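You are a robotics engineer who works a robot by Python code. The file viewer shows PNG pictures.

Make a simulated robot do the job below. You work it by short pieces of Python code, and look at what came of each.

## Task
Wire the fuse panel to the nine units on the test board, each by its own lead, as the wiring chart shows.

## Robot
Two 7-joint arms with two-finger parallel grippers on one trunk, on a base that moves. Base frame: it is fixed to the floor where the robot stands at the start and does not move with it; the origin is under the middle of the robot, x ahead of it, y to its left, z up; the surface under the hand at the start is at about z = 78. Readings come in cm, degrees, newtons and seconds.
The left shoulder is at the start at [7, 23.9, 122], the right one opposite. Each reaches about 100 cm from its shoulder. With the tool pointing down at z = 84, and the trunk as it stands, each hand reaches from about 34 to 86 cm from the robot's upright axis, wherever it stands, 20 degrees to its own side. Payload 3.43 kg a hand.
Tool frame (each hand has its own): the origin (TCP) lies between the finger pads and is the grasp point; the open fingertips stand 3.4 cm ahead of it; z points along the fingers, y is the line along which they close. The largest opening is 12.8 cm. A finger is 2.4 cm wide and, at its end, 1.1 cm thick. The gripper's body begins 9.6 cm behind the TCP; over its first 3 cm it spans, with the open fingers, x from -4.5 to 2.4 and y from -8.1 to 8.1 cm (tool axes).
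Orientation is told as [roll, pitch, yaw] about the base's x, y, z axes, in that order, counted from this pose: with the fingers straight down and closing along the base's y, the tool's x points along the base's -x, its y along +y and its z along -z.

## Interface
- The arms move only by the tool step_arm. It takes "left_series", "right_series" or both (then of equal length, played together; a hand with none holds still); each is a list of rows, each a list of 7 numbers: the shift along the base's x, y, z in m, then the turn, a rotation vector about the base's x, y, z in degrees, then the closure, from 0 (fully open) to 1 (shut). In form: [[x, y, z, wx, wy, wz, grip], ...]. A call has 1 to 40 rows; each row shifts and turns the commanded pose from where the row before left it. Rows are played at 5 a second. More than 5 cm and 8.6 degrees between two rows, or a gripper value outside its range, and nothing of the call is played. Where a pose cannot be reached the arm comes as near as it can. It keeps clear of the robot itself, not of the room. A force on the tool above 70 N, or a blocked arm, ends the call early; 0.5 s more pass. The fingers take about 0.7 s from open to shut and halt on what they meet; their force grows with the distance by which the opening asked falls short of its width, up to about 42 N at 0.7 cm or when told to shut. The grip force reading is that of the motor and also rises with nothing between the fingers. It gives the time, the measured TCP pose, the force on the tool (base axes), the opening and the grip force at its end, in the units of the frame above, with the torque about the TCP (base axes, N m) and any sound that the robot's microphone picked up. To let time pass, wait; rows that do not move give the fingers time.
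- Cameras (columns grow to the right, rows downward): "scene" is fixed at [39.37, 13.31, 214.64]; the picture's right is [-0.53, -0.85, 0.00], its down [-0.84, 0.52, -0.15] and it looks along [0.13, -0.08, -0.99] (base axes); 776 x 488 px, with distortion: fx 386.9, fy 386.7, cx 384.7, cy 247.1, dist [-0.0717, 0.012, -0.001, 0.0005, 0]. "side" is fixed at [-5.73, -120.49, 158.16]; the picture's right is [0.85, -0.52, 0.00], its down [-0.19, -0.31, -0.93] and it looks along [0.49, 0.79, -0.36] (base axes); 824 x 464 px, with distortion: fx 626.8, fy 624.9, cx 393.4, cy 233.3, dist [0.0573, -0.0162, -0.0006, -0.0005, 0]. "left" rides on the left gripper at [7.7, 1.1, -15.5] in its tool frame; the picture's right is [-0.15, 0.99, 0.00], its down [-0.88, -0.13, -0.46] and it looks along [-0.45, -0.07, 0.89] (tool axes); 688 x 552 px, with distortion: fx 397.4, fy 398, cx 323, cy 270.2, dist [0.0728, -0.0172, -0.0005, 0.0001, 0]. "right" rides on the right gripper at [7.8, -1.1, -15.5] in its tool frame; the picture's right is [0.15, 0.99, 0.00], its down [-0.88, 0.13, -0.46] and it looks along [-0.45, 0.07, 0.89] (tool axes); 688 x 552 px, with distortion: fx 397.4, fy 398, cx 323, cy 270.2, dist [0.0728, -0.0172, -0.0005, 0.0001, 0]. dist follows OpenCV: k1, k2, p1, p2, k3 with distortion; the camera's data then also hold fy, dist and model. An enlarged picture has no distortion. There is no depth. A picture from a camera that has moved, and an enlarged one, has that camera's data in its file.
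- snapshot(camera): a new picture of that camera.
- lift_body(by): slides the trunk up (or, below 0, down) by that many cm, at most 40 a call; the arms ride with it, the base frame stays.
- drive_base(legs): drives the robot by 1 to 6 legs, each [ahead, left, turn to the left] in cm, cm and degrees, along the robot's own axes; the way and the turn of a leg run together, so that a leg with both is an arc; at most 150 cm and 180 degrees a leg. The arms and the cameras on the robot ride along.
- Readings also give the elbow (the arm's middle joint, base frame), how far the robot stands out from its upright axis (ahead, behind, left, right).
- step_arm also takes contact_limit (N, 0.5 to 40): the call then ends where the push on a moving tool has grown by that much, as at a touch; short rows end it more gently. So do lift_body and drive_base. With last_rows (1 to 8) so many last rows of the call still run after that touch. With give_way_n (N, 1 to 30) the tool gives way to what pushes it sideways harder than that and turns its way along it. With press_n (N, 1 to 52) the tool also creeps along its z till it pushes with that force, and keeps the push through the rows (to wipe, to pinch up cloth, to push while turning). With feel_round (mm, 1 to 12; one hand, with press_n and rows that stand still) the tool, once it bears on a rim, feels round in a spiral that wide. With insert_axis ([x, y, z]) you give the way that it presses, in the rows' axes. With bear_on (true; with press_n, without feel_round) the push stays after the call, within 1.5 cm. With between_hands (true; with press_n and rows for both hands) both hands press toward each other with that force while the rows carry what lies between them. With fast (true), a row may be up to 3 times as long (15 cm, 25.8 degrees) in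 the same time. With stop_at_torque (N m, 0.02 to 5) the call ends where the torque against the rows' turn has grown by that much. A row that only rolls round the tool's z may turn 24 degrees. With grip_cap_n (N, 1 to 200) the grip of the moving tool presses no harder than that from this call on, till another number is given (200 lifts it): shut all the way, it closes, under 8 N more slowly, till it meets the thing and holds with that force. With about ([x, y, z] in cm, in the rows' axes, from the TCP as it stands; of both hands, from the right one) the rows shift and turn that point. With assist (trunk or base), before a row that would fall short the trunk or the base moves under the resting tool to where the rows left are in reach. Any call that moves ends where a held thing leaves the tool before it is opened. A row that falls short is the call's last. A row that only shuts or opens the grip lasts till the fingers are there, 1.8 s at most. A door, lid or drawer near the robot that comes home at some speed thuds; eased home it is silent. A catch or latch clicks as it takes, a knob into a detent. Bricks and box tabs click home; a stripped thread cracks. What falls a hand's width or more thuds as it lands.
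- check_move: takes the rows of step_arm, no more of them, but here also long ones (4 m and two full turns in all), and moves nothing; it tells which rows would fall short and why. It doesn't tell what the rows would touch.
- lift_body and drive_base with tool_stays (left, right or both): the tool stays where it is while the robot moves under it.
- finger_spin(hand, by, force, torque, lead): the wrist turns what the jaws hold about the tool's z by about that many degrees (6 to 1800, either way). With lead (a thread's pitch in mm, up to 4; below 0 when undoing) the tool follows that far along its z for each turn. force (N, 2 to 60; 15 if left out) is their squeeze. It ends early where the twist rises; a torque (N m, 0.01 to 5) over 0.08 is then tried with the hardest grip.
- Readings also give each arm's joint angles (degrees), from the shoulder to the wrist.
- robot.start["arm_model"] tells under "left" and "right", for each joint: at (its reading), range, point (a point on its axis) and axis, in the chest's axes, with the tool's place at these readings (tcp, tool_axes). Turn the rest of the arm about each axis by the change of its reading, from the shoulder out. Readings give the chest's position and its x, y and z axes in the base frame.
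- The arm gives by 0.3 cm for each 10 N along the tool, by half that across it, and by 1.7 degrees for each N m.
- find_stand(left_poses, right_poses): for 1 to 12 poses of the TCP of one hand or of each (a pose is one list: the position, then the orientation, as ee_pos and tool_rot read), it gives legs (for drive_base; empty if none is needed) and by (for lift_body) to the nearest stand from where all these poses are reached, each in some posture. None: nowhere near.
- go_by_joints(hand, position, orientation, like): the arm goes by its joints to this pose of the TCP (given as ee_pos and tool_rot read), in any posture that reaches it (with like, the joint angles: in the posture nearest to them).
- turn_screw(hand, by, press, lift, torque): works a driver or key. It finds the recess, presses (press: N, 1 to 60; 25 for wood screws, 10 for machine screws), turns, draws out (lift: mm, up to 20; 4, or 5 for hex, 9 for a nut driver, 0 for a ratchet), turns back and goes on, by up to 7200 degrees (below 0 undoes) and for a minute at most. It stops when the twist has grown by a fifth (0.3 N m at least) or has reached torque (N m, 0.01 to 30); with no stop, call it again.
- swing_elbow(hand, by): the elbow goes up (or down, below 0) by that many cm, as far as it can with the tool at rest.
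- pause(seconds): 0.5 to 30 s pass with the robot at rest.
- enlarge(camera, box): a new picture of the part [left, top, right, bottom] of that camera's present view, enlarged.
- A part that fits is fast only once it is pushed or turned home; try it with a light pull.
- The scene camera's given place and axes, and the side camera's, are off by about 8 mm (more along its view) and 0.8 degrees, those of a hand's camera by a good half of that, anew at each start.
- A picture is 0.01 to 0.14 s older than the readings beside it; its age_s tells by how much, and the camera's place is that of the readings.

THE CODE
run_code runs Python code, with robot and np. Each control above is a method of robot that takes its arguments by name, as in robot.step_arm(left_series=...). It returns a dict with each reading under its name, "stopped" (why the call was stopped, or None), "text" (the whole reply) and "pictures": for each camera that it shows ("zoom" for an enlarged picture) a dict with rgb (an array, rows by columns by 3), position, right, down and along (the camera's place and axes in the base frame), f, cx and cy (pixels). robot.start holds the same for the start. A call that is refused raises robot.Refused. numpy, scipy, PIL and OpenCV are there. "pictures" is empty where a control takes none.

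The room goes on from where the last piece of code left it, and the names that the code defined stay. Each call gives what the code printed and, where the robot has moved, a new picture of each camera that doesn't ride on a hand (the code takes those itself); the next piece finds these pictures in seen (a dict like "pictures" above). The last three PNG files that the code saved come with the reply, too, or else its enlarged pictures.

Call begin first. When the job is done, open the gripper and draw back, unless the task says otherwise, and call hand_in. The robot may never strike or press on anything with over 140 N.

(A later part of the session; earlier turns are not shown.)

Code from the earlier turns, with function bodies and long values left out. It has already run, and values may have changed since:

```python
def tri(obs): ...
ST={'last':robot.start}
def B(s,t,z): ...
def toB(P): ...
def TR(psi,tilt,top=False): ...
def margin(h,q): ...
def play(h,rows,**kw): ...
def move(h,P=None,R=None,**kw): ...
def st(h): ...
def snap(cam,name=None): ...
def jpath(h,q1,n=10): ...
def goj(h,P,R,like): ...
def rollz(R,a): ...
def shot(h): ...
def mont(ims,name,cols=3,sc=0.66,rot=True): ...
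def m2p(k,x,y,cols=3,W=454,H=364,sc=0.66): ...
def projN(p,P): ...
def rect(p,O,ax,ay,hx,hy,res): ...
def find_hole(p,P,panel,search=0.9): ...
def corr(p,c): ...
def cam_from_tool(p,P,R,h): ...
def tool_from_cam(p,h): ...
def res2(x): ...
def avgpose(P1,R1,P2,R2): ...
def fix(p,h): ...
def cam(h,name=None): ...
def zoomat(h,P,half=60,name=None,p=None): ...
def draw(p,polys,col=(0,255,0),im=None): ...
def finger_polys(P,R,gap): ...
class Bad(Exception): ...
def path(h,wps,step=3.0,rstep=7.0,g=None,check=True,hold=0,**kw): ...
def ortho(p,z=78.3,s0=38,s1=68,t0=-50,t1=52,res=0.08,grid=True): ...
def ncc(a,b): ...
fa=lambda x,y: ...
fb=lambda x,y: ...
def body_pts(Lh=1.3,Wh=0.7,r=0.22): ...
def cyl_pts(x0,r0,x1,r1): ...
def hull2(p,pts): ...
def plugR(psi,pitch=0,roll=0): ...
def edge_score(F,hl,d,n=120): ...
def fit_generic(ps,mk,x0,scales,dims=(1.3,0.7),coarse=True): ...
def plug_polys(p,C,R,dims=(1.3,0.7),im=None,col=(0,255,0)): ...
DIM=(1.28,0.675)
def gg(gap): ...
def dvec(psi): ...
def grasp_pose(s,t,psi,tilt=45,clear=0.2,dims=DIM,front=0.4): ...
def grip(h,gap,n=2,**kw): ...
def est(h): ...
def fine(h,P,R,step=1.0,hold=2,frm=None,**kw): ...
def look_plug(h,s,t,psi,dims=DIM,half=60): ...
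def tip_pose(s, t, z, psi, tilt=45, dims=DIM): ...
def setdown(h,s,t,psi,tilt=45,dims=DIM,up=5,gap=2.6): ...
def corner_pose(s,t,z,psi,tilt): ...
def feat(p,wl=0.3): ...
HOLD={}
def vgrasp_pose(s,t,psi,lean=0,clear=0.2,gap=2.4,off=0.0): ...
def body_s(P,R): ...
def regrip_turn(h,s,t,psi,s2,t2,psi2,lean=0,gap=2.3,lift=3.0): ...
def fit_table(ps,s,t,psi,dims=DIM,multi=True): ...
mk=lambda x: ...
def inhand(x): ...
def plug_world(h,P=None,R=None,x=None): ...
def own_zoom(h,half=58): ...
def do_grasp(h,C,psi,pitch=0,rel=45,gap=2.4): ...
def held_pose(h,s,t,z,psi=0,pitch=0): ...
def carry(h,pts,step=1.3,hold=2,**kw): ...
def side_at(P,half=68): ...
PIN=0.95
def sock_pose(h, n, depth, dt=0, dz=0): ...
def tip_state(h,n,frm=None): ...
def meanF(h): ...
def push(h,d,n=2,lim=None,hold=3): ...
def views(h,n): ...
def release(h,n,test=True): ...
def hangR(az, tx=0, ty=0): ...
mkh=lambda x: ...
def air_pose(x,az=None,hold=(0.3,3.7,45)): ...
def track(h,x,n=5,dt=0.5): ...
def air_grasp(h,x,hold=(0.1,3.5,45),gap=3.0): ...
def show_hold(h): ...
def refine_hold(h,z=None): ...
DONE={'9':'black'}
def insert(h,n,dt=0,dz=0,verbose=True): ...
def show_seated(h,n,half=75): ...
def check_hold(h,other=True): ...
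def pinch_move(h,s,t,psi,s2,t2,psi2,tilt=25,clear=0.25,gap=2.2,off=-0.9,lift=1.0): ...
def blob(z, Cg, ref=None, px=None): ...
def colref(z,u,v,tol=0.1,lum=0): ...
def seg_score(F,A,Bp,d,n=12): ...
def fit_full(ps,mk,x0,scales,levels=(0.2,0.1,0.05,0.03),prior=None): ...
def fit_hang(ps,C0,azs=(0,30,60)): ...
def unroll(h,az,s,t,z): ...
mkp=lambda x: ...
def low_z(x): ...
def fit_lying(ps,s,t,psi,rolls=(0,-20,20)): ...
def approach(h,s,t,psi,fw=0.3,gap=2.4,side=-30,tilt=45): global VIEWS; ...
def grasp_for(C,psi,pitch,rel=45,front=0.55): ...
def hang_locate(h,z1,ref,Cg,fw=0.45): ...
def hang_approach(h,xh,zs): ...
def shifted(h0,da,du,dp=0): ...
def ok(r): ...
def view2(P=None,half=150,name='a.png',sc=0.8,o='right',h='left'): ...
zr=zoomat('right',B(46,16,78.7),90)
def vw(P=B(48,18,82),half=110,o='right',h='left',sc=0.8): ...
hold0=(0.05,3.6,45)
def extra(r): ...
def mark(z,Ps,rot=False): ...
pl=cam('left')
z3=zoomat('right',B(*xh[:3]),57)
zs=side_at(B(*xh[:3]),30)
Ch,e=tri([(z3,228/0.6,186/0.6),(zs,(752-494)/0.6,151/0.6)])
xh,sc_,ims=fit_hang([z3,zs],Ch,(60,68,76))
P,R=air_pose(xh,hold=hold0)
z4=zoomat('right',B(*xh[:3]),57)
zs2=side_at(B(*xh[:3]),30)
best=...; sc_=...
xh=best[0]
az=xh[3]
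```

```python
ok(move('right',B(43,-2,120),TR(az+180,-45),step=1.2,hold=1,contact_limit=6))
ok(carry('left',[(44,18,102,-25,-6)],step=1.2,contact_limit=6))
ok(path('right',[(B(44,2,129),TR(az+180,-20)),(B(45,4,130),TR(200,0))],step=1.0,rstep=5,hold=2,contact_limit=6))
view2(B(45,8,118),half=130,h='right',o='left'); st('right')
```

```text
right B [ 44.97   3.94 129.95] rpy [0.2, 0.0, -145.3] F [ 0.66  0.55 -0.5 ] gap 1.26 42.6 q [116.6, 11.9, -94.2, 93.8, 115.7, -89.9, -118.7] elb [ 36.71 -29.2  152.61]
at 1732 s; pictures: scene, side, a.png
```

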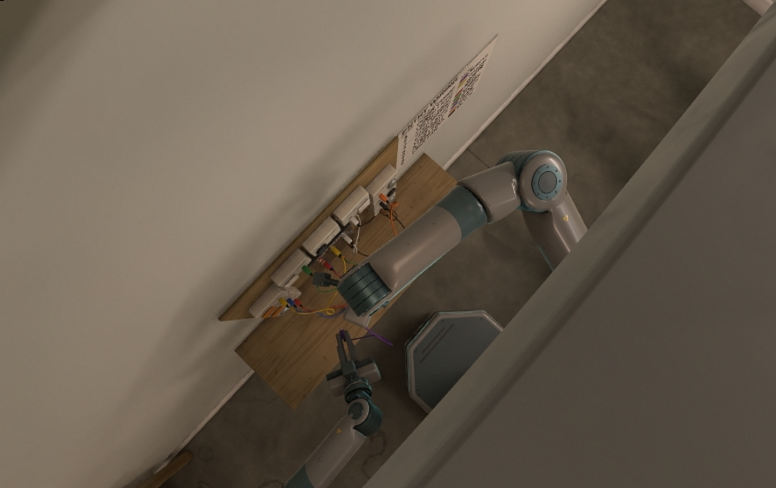

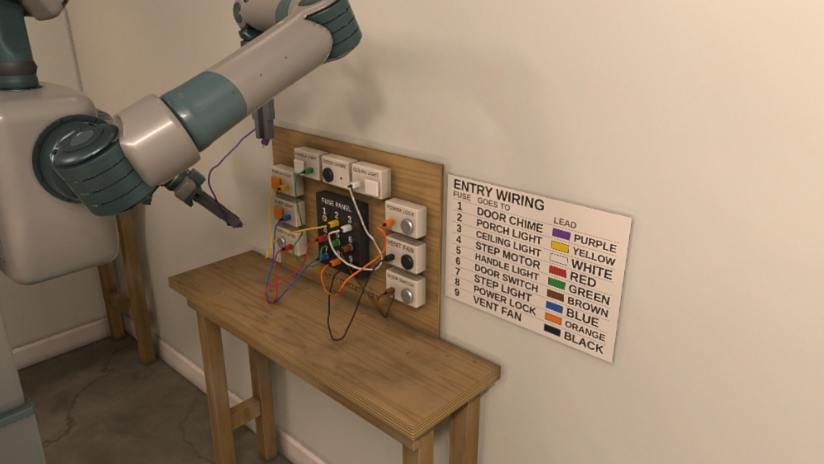

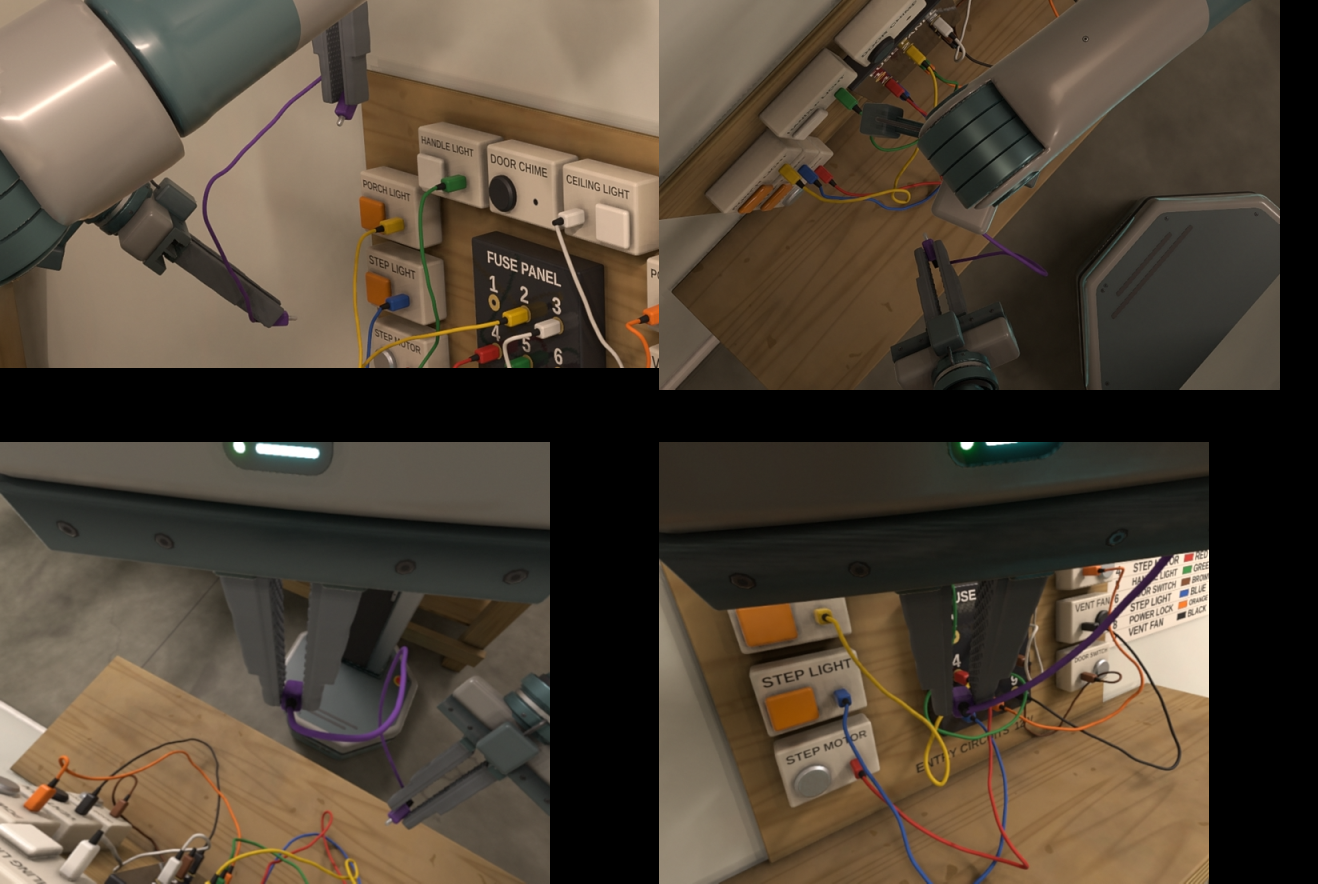

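```python
ok(path('right',[(B(45,6,138),TR(200,0)),(B(45,6,138),TR(150,0))],step=1.0,rstep=5,hold=3,contact_limit=5))
view2(B(45,8,122),half=130,h='right',o='left'); st('right')
```

```text
right B [ 44.96   5.97 138.07] rpy [-0.1, 0.2, 164.2] F [ 0.15  0.17 -0.1 ] gap 1.26 41.6 q [127.6, 7.6, -99.4, 83.8, 127.0, -90.8, -75.7] elb [ 32.8  -26.03 159.23]
at 1739 s; pictures: scene, side, a.png
```

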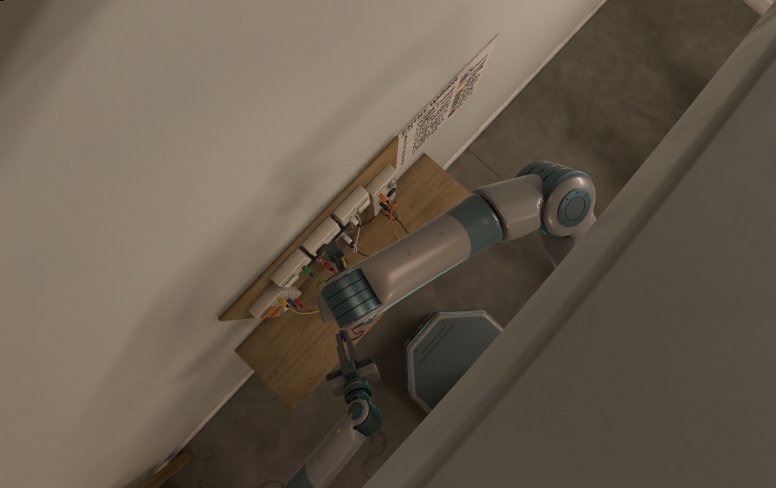

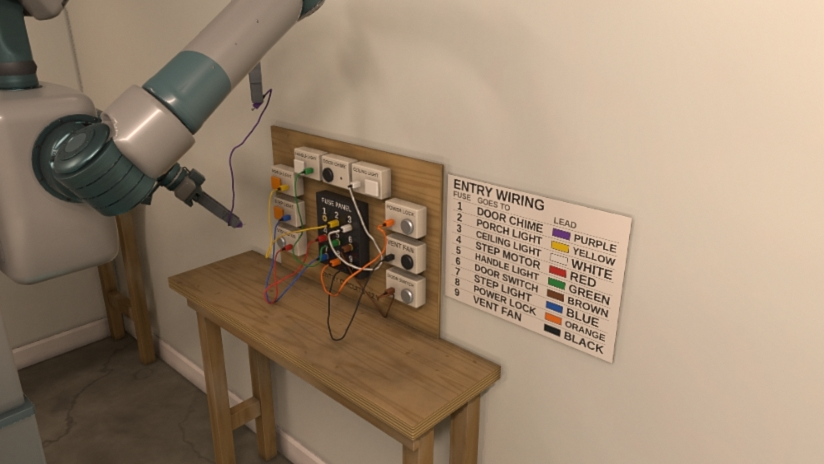

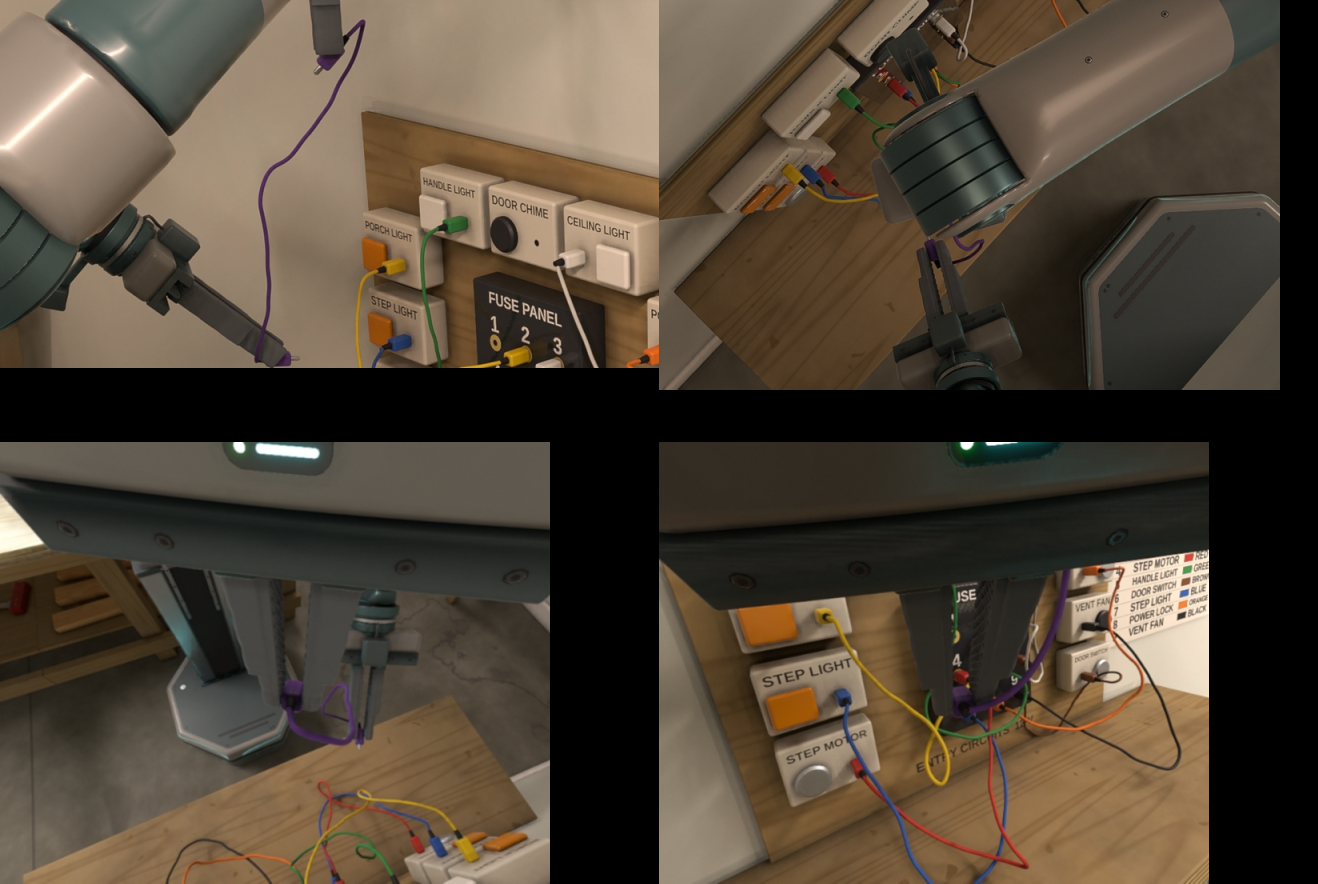

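```python
ok(path('right',[(B(45,6,138),TR(110,0)),(B(45,6,138),TR(75,0))],step=1.0,rstep=5,hold=3,contact_limit=5))
i1=[side_at(B(45,8,122),130)['rgb'],cam('right')['rgb'][::-1,::-1]]
ok(path('right',[(B(45,6,137),TR(40,8)),(B(46,5,136),TR(15,20))],step=1.0,rstep=5,hold=3,contact_limit=5))
i1+=[side_at(B(45,8,122),130)['rgb'],cam('right')['rgb'][::-1,::-1]]
mont(i1,'a.png',cols=2,sc=0.8,rot=False); st('right')
```

```text
right B [ 46.07   4.95 135.92] rpy [0.0, -20.2, 29.3] F [ 0.29 -0.07  0.7 ] gap 1.29 42.1 q [147.8, 6.6, -123.6, 102.4, 128.1, -55.3, 60.0] elb [ 22.92 -25.86 168.69]
at 1746 s; pictures: scene, side, a.png
```

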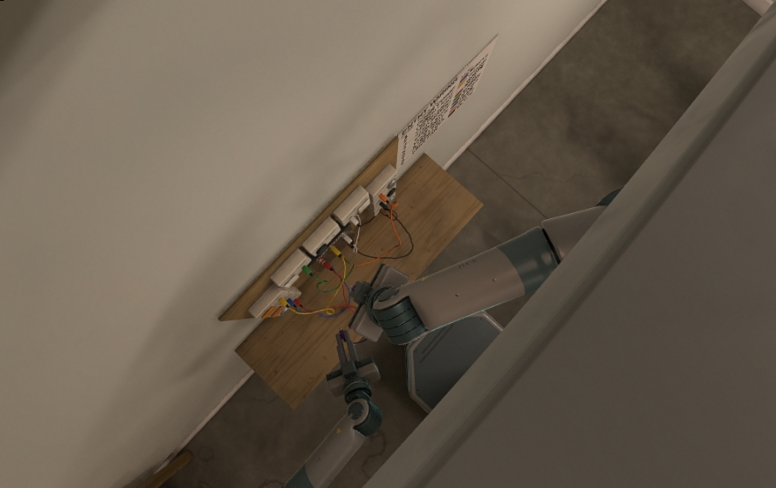

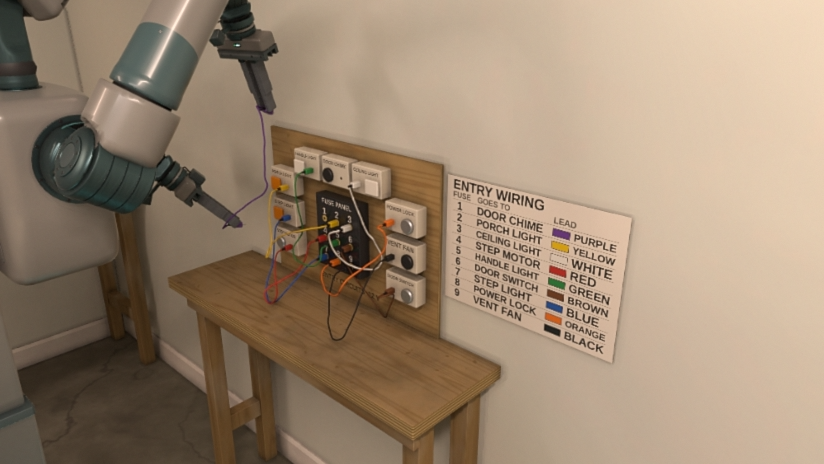

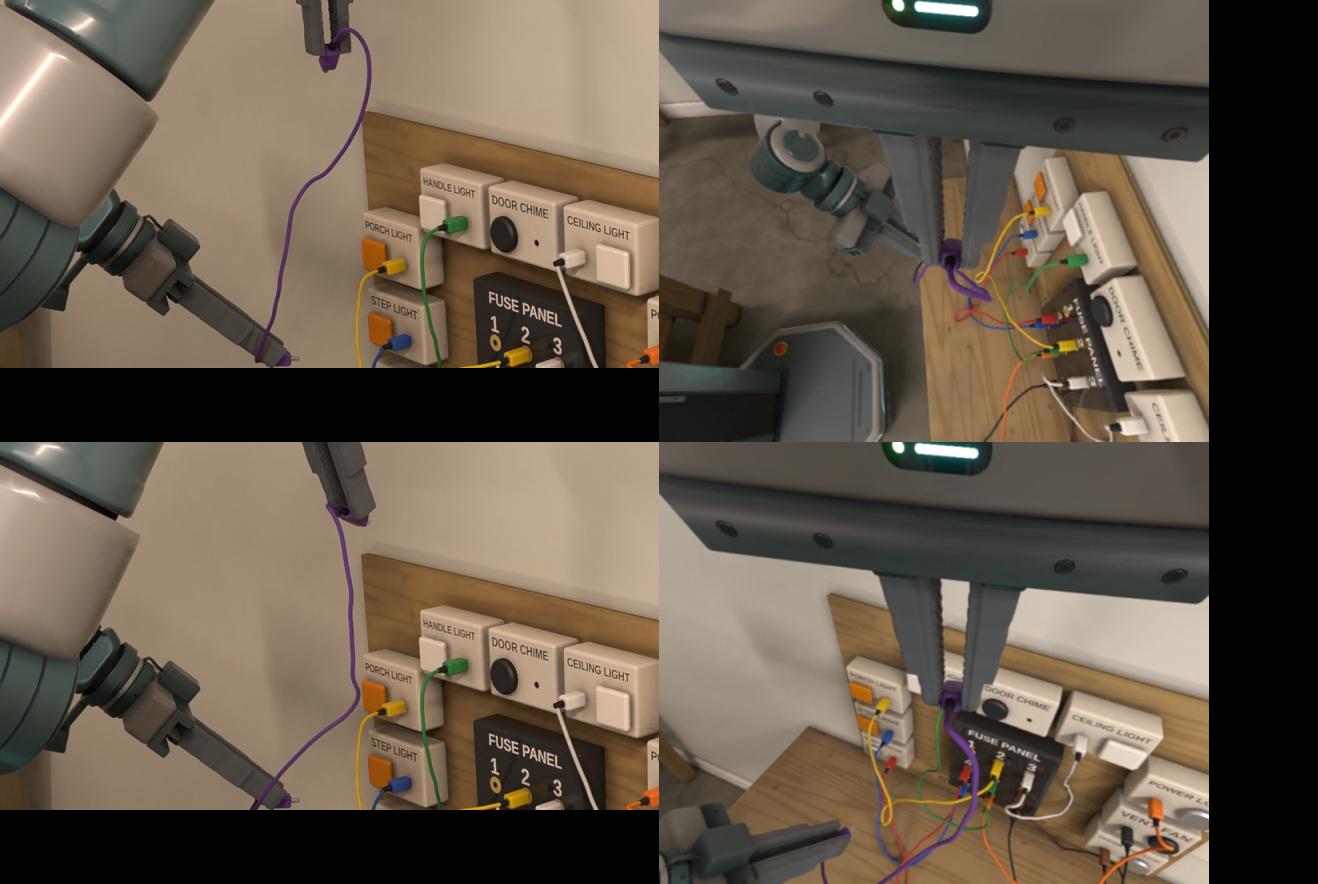

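```python
ok(carry('right',[(47,-4,122,20,-10)],step=1.2,contact_limit=5))
ok(carry('left',[(46,10,107,-10,-3)],step=1.2,contact_limit=5))
ok(carry('right',[(47,-17,112,42,-8)],step=1.2,contact_limit=5))
ok(carry('left',[(51,6.5,106,0,0)],step=1.2,contact_limit=5))
check_hold('left')
pl=cam('left'); zr=zoomat('right',B(56,8,104),110); zs=side_at(B(56,8,104),70)
mont([pl['rgb'][::-1,::-1],zr['rgb'][::-1,::-1],zs['rgb']],'b.png',cols=2,sc=1.0,rot=False)
```

```text
Traceback (most recent call last):
  File "code172", line 2, in <module>
    ok(carry('left',[(46,10,107,-10,-3)],step=1.2,contact_limit=5))
       ~~~~~^^^^^^^^^^^^^^^^^^^^^^^^^^^^^^^^^^^^^^^^^^^^^^^^^^^^^^
  File "code50", line 4, in carry
    return path(h,[held_pose(h,*p) for p in pts],step=step,rstep=5,hold=hold,**kw)
  File "code23", line 11, in path
    if 'every row is in reach' not in c['text']: raise Bad(c['text'])
                                                 ^^^^^^^^^^^^^^^^^^^^
Bad: left hand would fall short: row 1, 2, 4 (row 1: joint 4 at its end (1 is at the shoulder); short by 0.7 cm and 1.0 degrees; another posture of the arm reaches the last pose; with assist the robot looks for a place from which the rows are in reach)
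at 1754 s; pictures: scene, side
```

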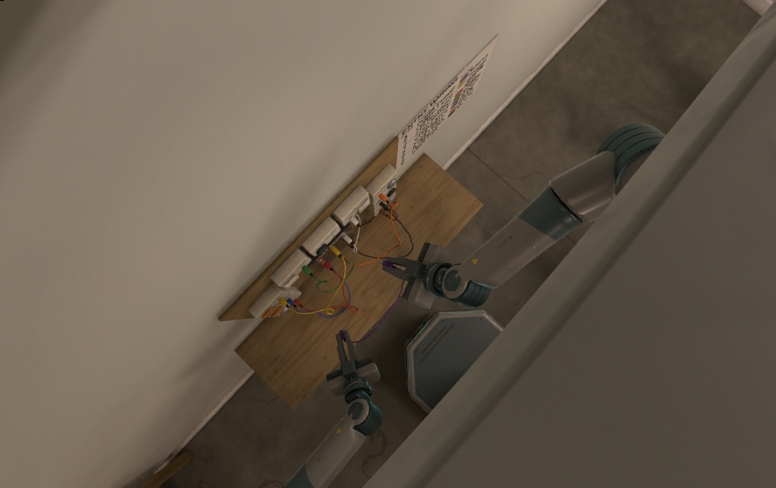

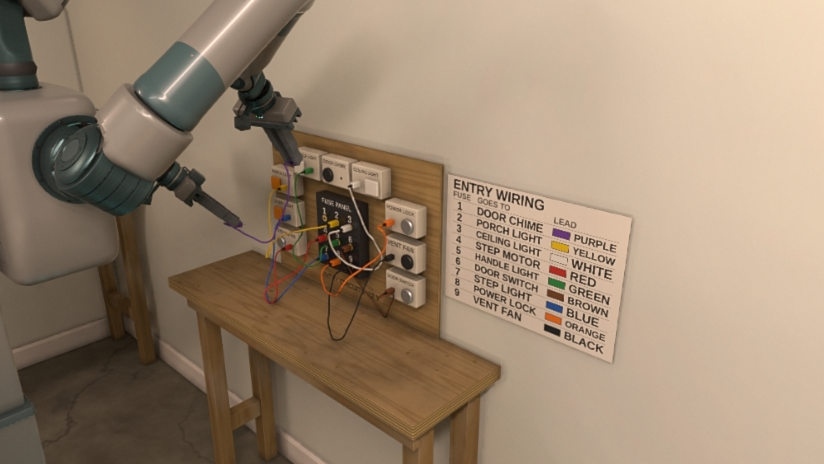

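```python
st('left')
ok(carry('left',[(46.5,16.5,105,-27,-8),(50,10,108,-15,-6)],step=1.2,contact_limit=5))
ok(carry('right',[(47,-17,113,42,-8)],step=1.2,contact_limit=5))
ok(carry('left',[(53,6.5,106,0,0)],step=1.2,contact_limit=5))
check_hold('left'); st('left')
pl=cam('left'); zr=zoomat('right',B(56,8,104),110); zs=side_at(B(56,8,104),70)
mont([pl['rgb'][::-1,::-1],zr['rgb'][::-1,::-1],zs['rgb']],'b.png',cols=2,sc=1.0,rot=False)
```

```text
left B [ 41.68  19.05 104.83] rpy [-0.3, -45.1, -10.3] F [-0.22  0.36 -0.8 ] gap 1.27 41.5 q [80.8, 58.1, -105.8, 144.3, 23.1, -64.5, 77.5] elb [ 22.12  58.9  128.65]
hold [ 0.29  3.76 51.02] -> [ 0.19  3.67 49.3 ] edges 16.5 1.19 11.0 0.86
left B [ 50.19   6.53 108.57] rpy [0.2, -51.2, 14.2] F [-0.03 -0.51 -0.6 ] gap 1.27 42.0 q [83.5, 24.9, -100.3, 130.4, 27.5, -98.6, 104.6] elb [ 37.55  39.3  127.75]
at 1772 s; pictures: scene, side, a.png, b.png
```

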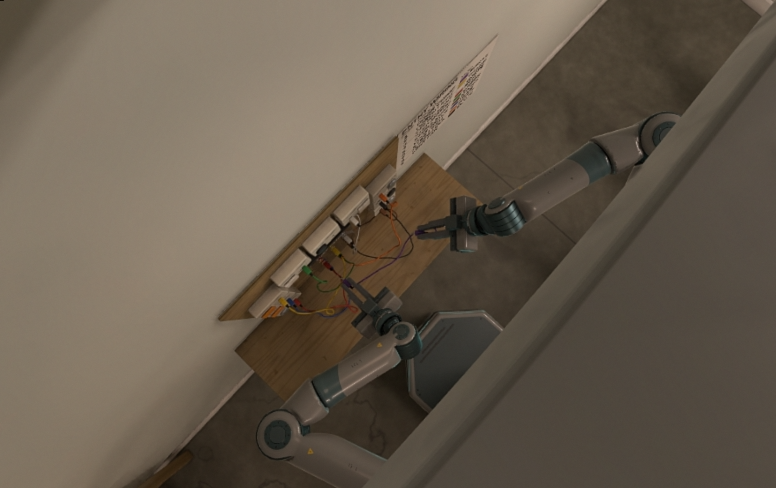

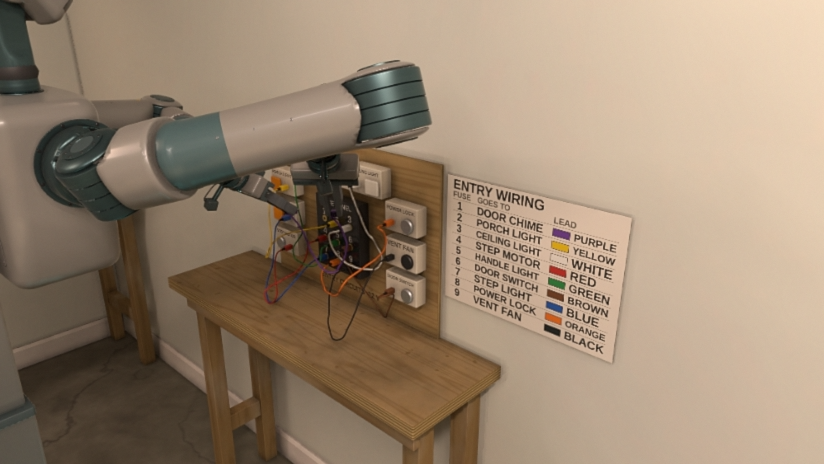

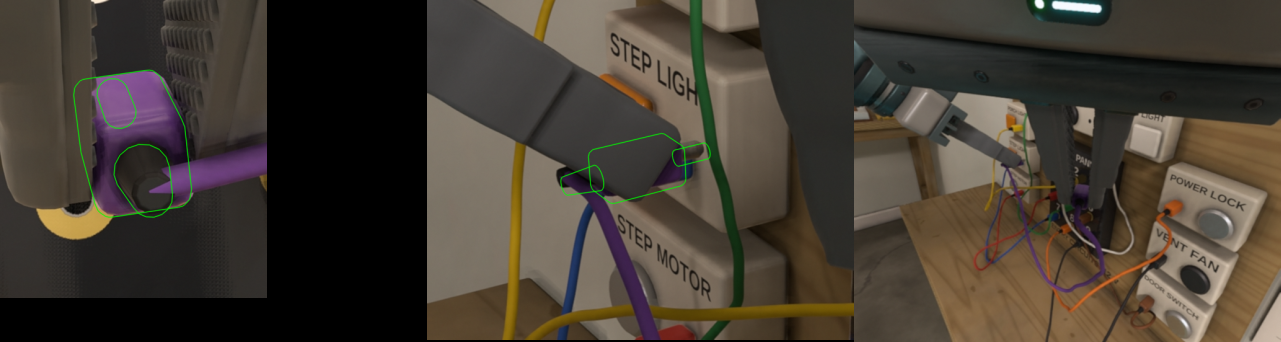

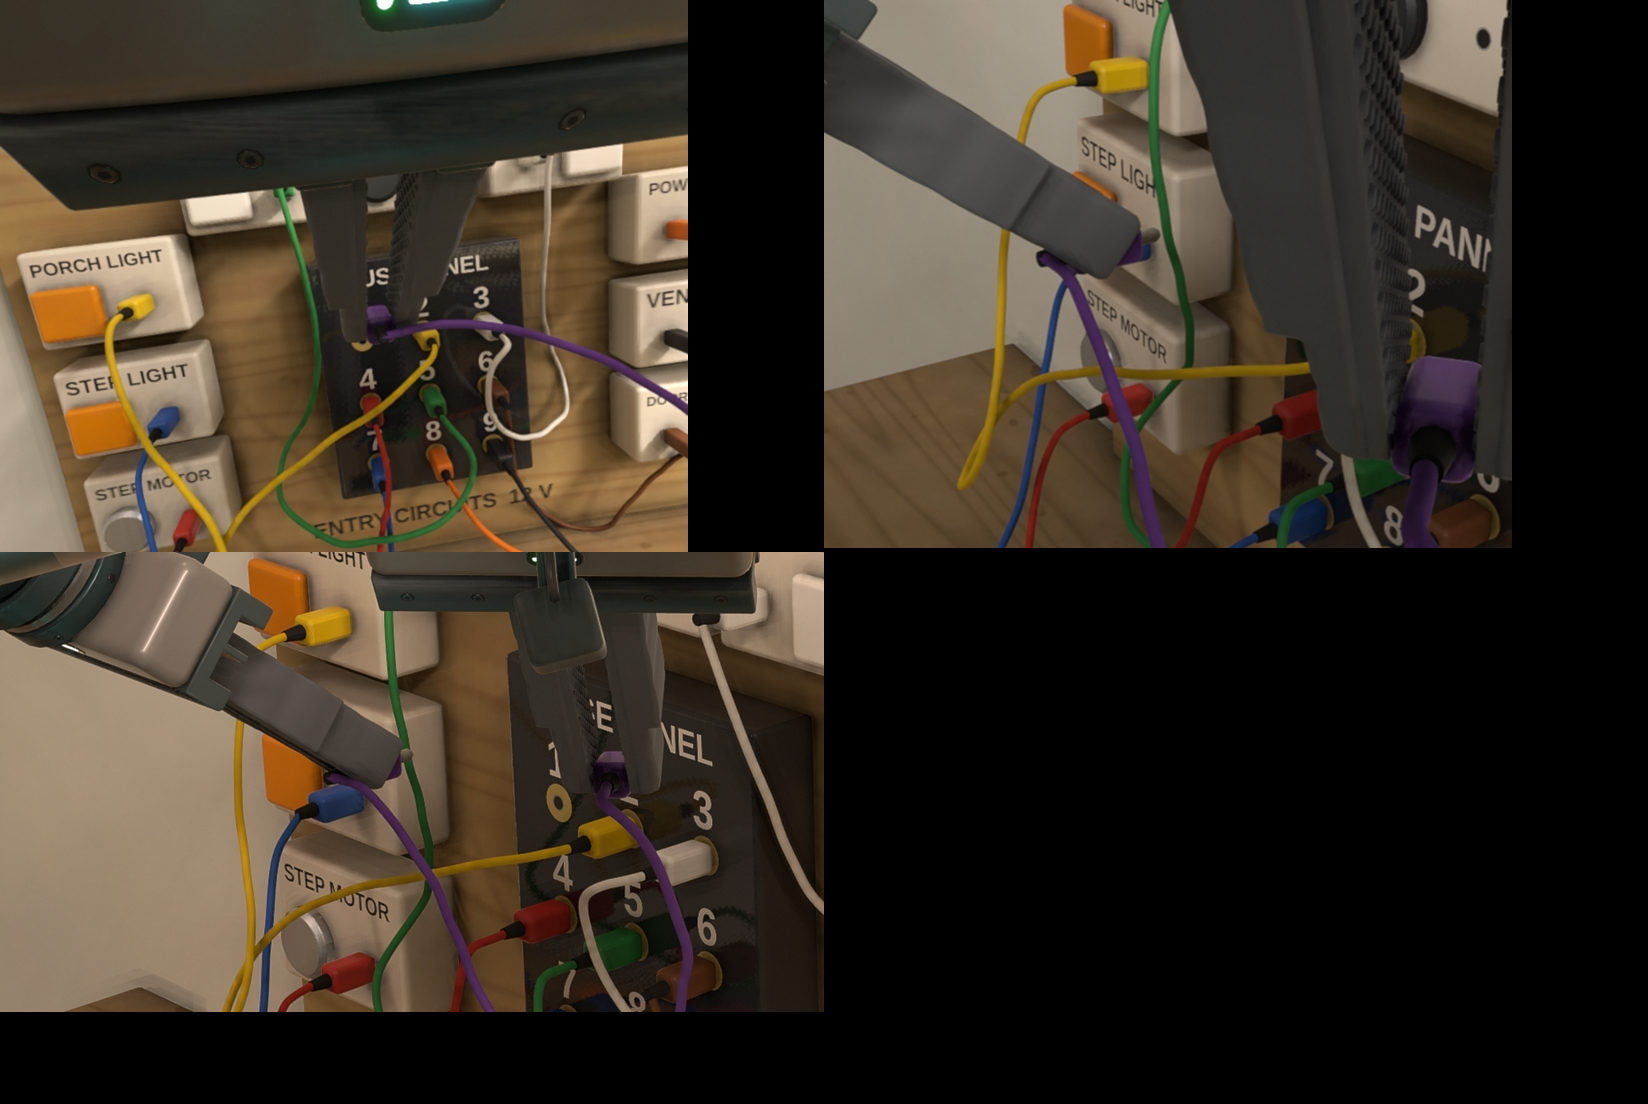

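```python
C,Rp=plug_world('left'); tip=C+Rp[:,0]*(DIM[0]+PIN); rear=C-Rp[:,0]*(DIM[0]+1.0)
zr=zoomat('right',C,30); zs=side_at(C,20)
mont([mark(zr,[tip,rear],True),mark(zs,[tip,rear])],'a.png',sc=1.0,rot=False); print(toB(tip),toB(rear))
```

```text
[ 55.14   6.57 106.17] [ 50.64   6.57 106.02]
at 1772 s; pictures: a.png
```

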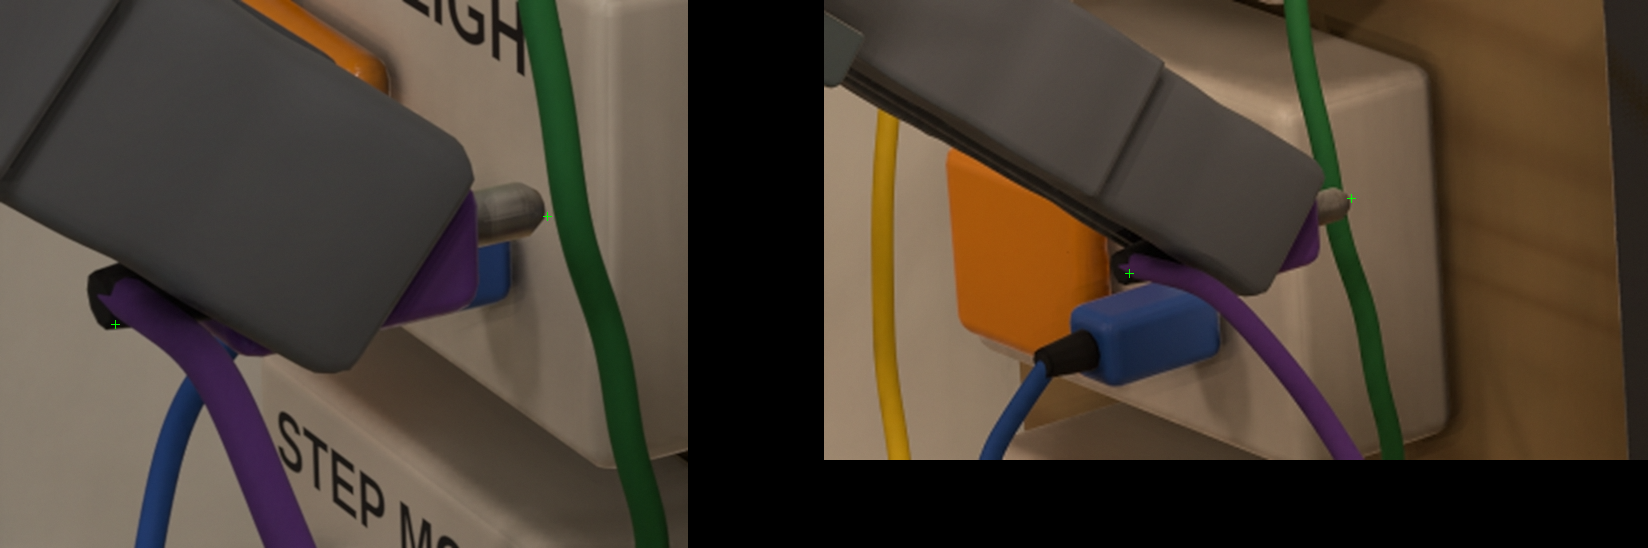

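```python
HOLD['left']=shifted(HOLD['left'],-0.1,0.07,1.9)
ok(carry('right',[(46,-16,120,42,-8)],step=1.2,contact_limit=5))
ok(carry('left',[(57,6.95,105,0,0),(59.2,6.95,102.6,0,0),(59.6,6.95,101.58,0,0)],step=0.8,contact_limit=4))
st('left')
pl=cam('left'); zr=zoomat('right',B(58,6,104),100); zs=side_at(B(58,6,104),70)
mont([pl['rgb'][::-1,::-1],zr['rgb'][::-1,::-1],zs['rgb'],show_hold('left')],'b.png',cols=2,sc=0.9,rot=False)
```

```text
left B [ 56.82   6.97 104.15] rpy [0.2, -51.2, 14.2] F [ 0.54  0.48 -0.2 ] gap 1.27 41.8 q [80.5, 25.7, -101.7, 117.6, 23.4, -86.5, 99.6] elb [ 36.66  40.24 125.45]
at 1779 s; pictures: scene, side, b.png
```

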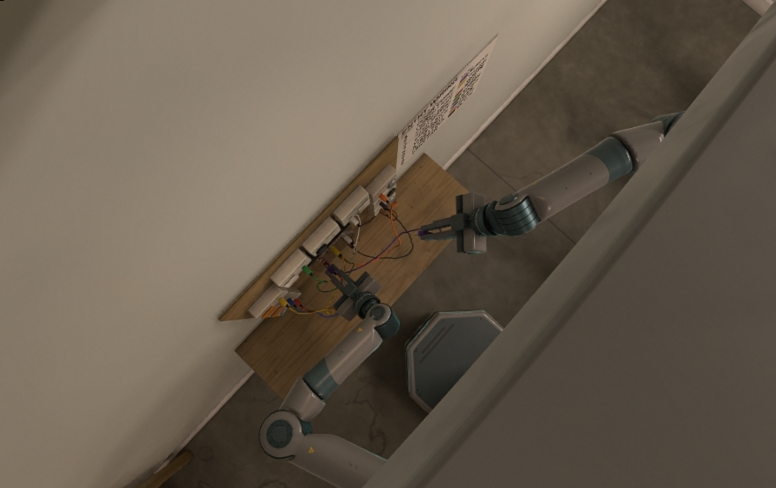

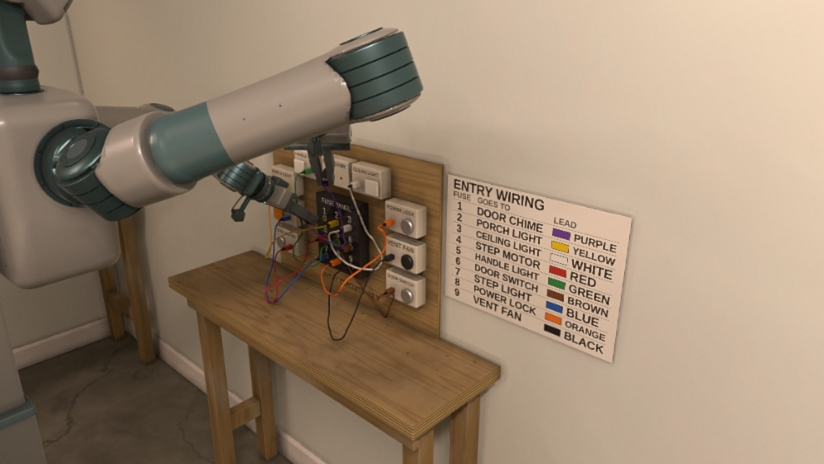

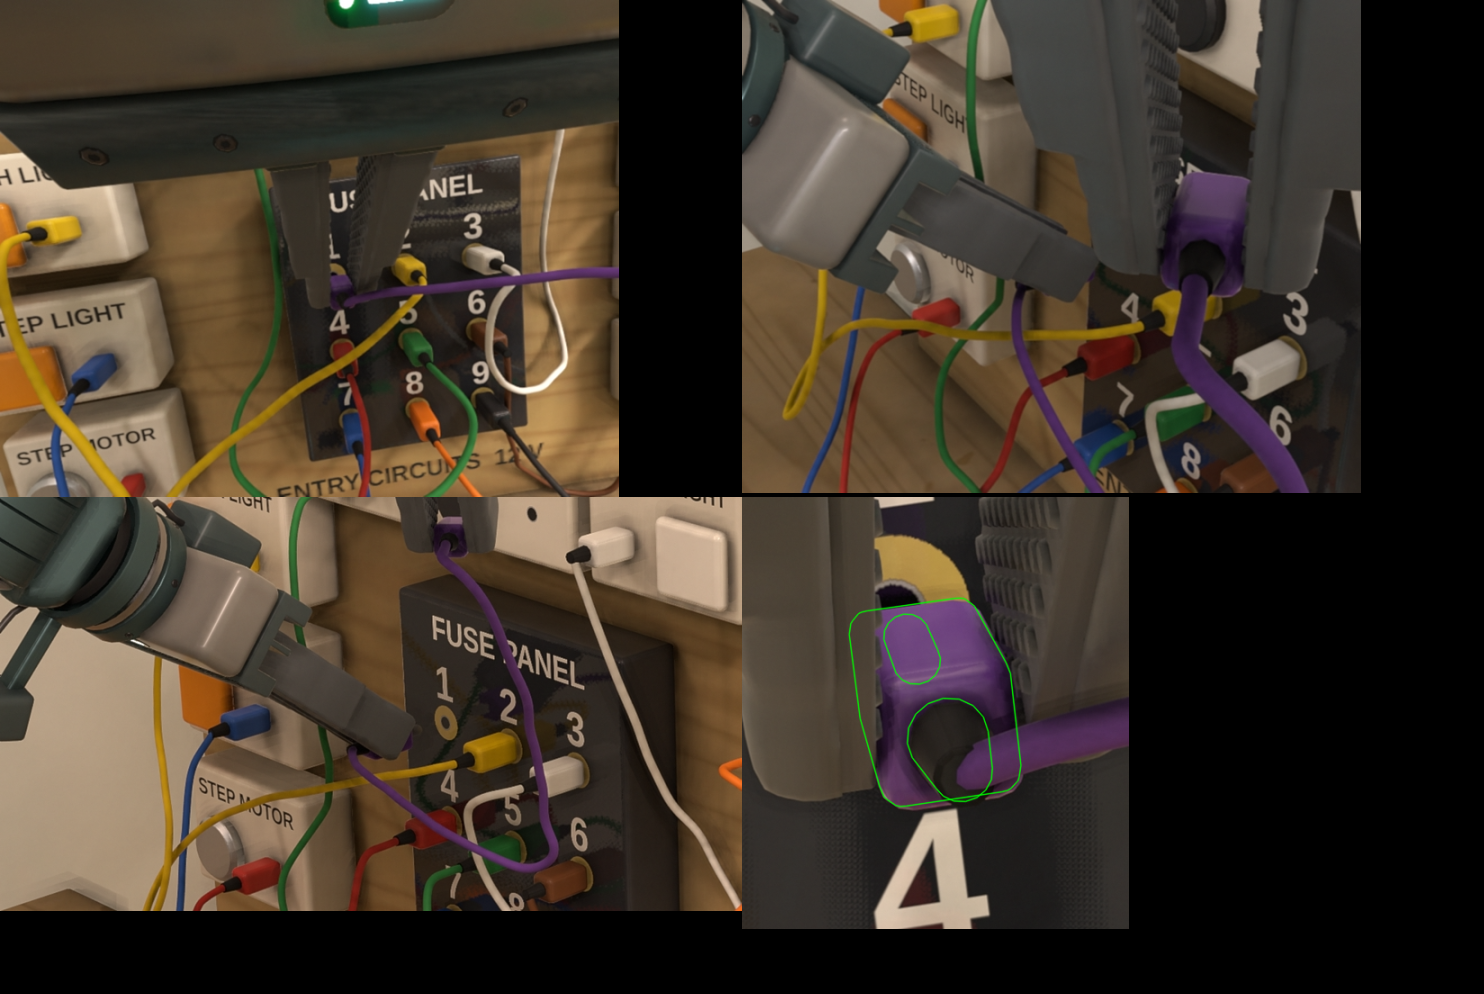

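```python
insert('left','1',verbose=False); release('left','1'); DONE['1']='purple'
mont([cam('left')['rgb'][::-1,::-1],side_at(B(58,6,104),70)['rgb']],'a.png',sc=0.9,rot=False)
```

```text
snap; last [1.06 0.01 0.03] [-16.9   2.6   0.8] peak lateral 2.6
pull test [ 3.06 -0.86  0.15] depth [ 1.08 -0.01  0.07]
at 1799 s; pictures: scene, side, a.png
```

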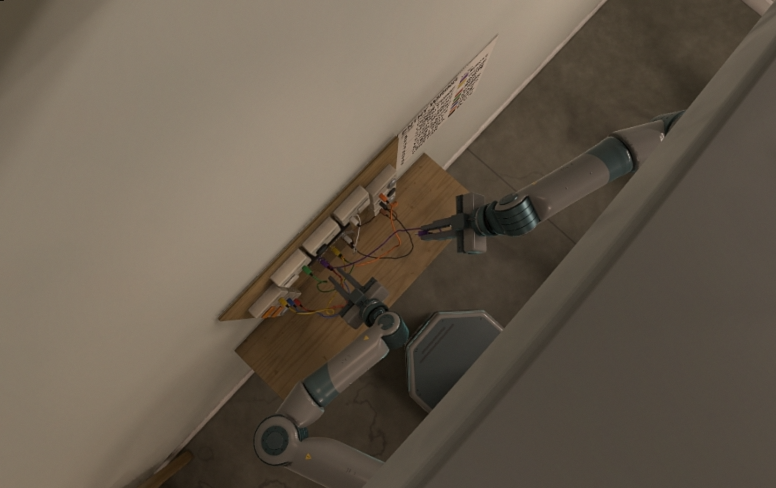

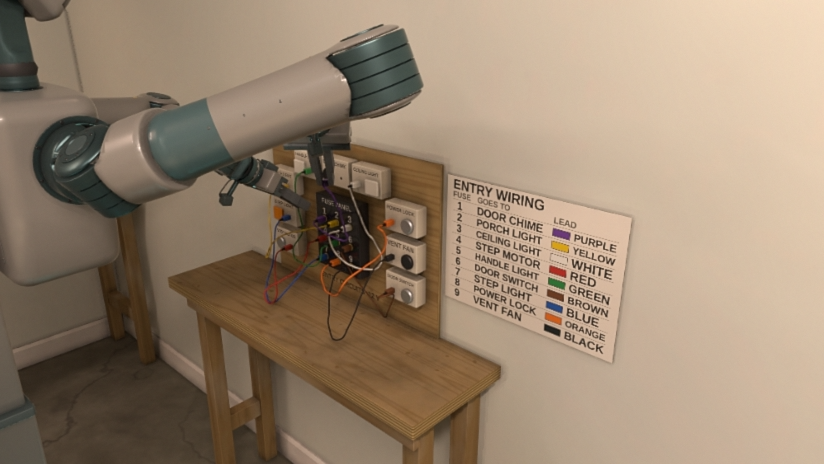

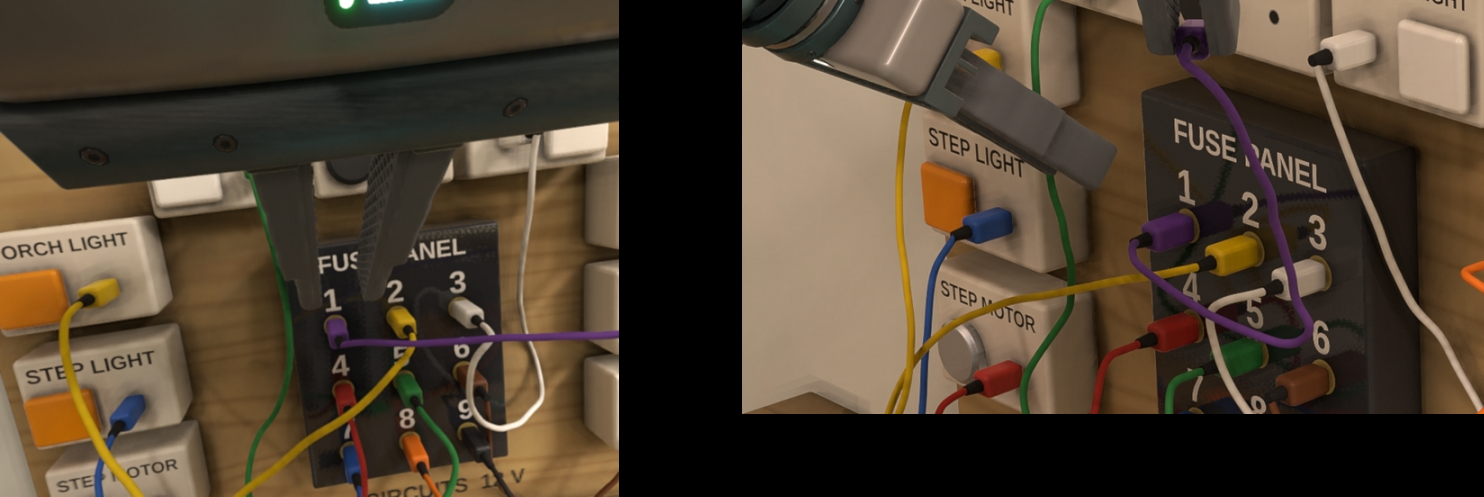

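```python
ok(path('left',[(B(51,9,114),TR(-15,42)),(B(50,20,121),TR(-58,48))],step=2,hold=1)); grip('left',9)
ok(carry('right',[(50,-8,119,20,-4),(54,-1.5,116,0,0),(56.5,-0.46,114.1,0,0)],step=1.2,contact_limit=5))
check_hold('right'); st('right')
C,Rp=plug_world('right'); tip=C+Rp[:,0]*(DIM[0]+PIN); rear=C-Rp[:,0]*(DIM[0]+1.0)
zl=zoomat('left',C,32); zs=side_at(C,20)
mont([mark(zl,[tip,rear],True),mark(zs,[tip,rear])],'b.png',sc=1.0,rot=False); print(toB(tip),toB(rear))
```

```text
hold [ 0.08  3.67 45.13] -> [ 0.06  3.65 45.92] edges 1.5 0.91 4.5 0.89
right B [ 53.78  -0.54 116.69] rpy [0.0, -45.1, 14.4] F [ 0.19 -0.05 -1.5 ] gap 1.3 42.3 q [111.1, 14.5, -114.7, 119.9, 53.7, -78.2, 115.2] elb [ 38.37 -31.28 147.83]
[ 58.58  -0.61 114.06] [ 54.07  -0.61 114.13]
at 1814 s; pictures: scene, side, a.png, b.png
```

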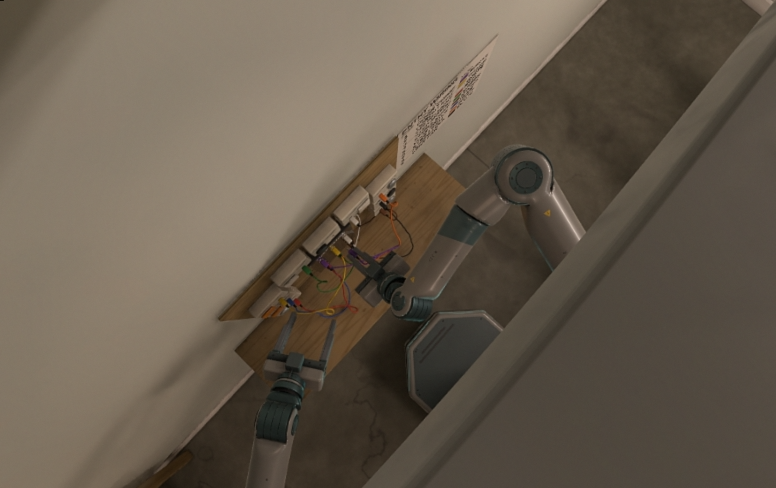

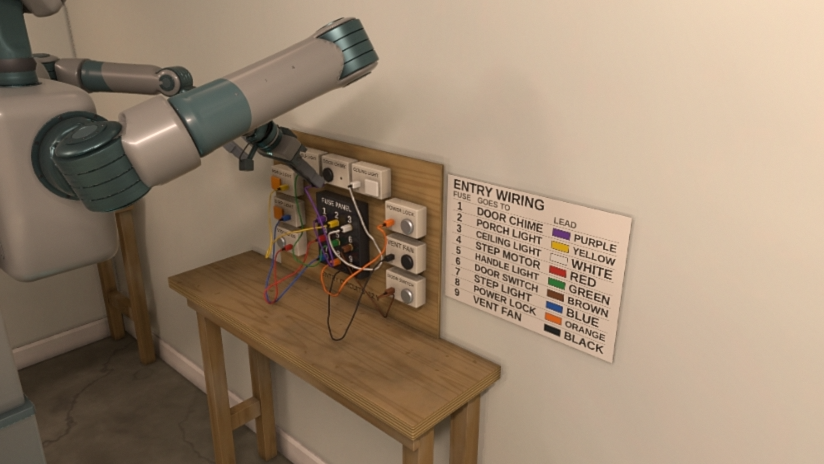

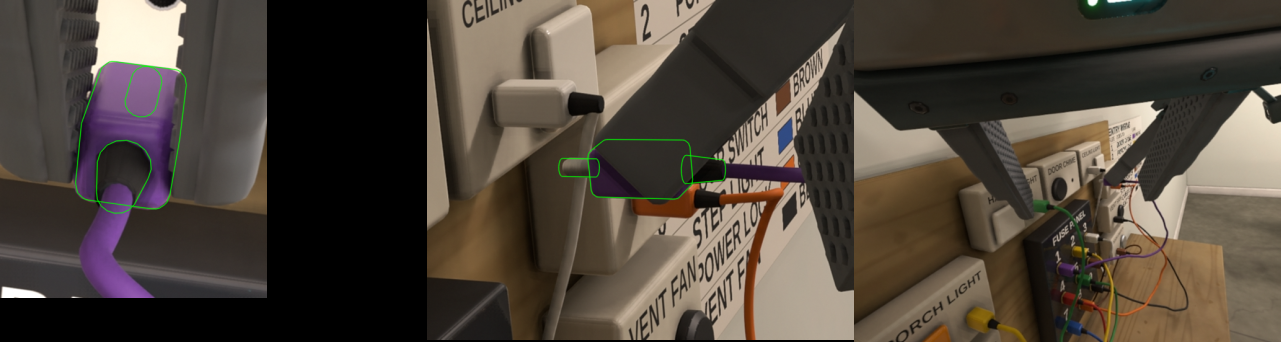

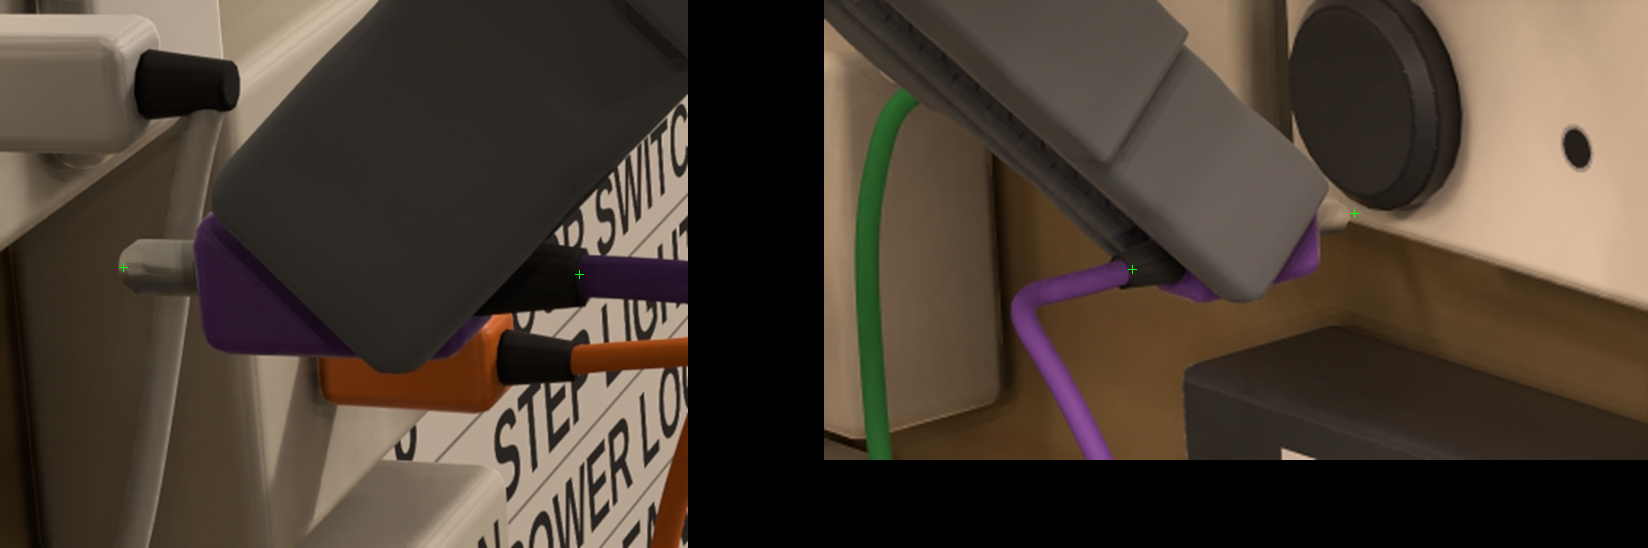

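```python
insert('right','DC',verbose=False); release('right','DC'); DONE['DC']='purple'
mont([show_seated('right','DC'),cam('right')['rgb'][::-1,::-1]],'a.png',sc=0.9,rot=False); print(len(DONE))
```

```text
snap; last [ 1.01 -0.02 -0.03] [-20.8  -2.3   0.3] peak lateral 2.3
pull test [ 1.6  -0.54 -0.12] depth [ 1.12 -0.03 -0.07]
18
at 1836 s; pictures: scene, side, a.png
```

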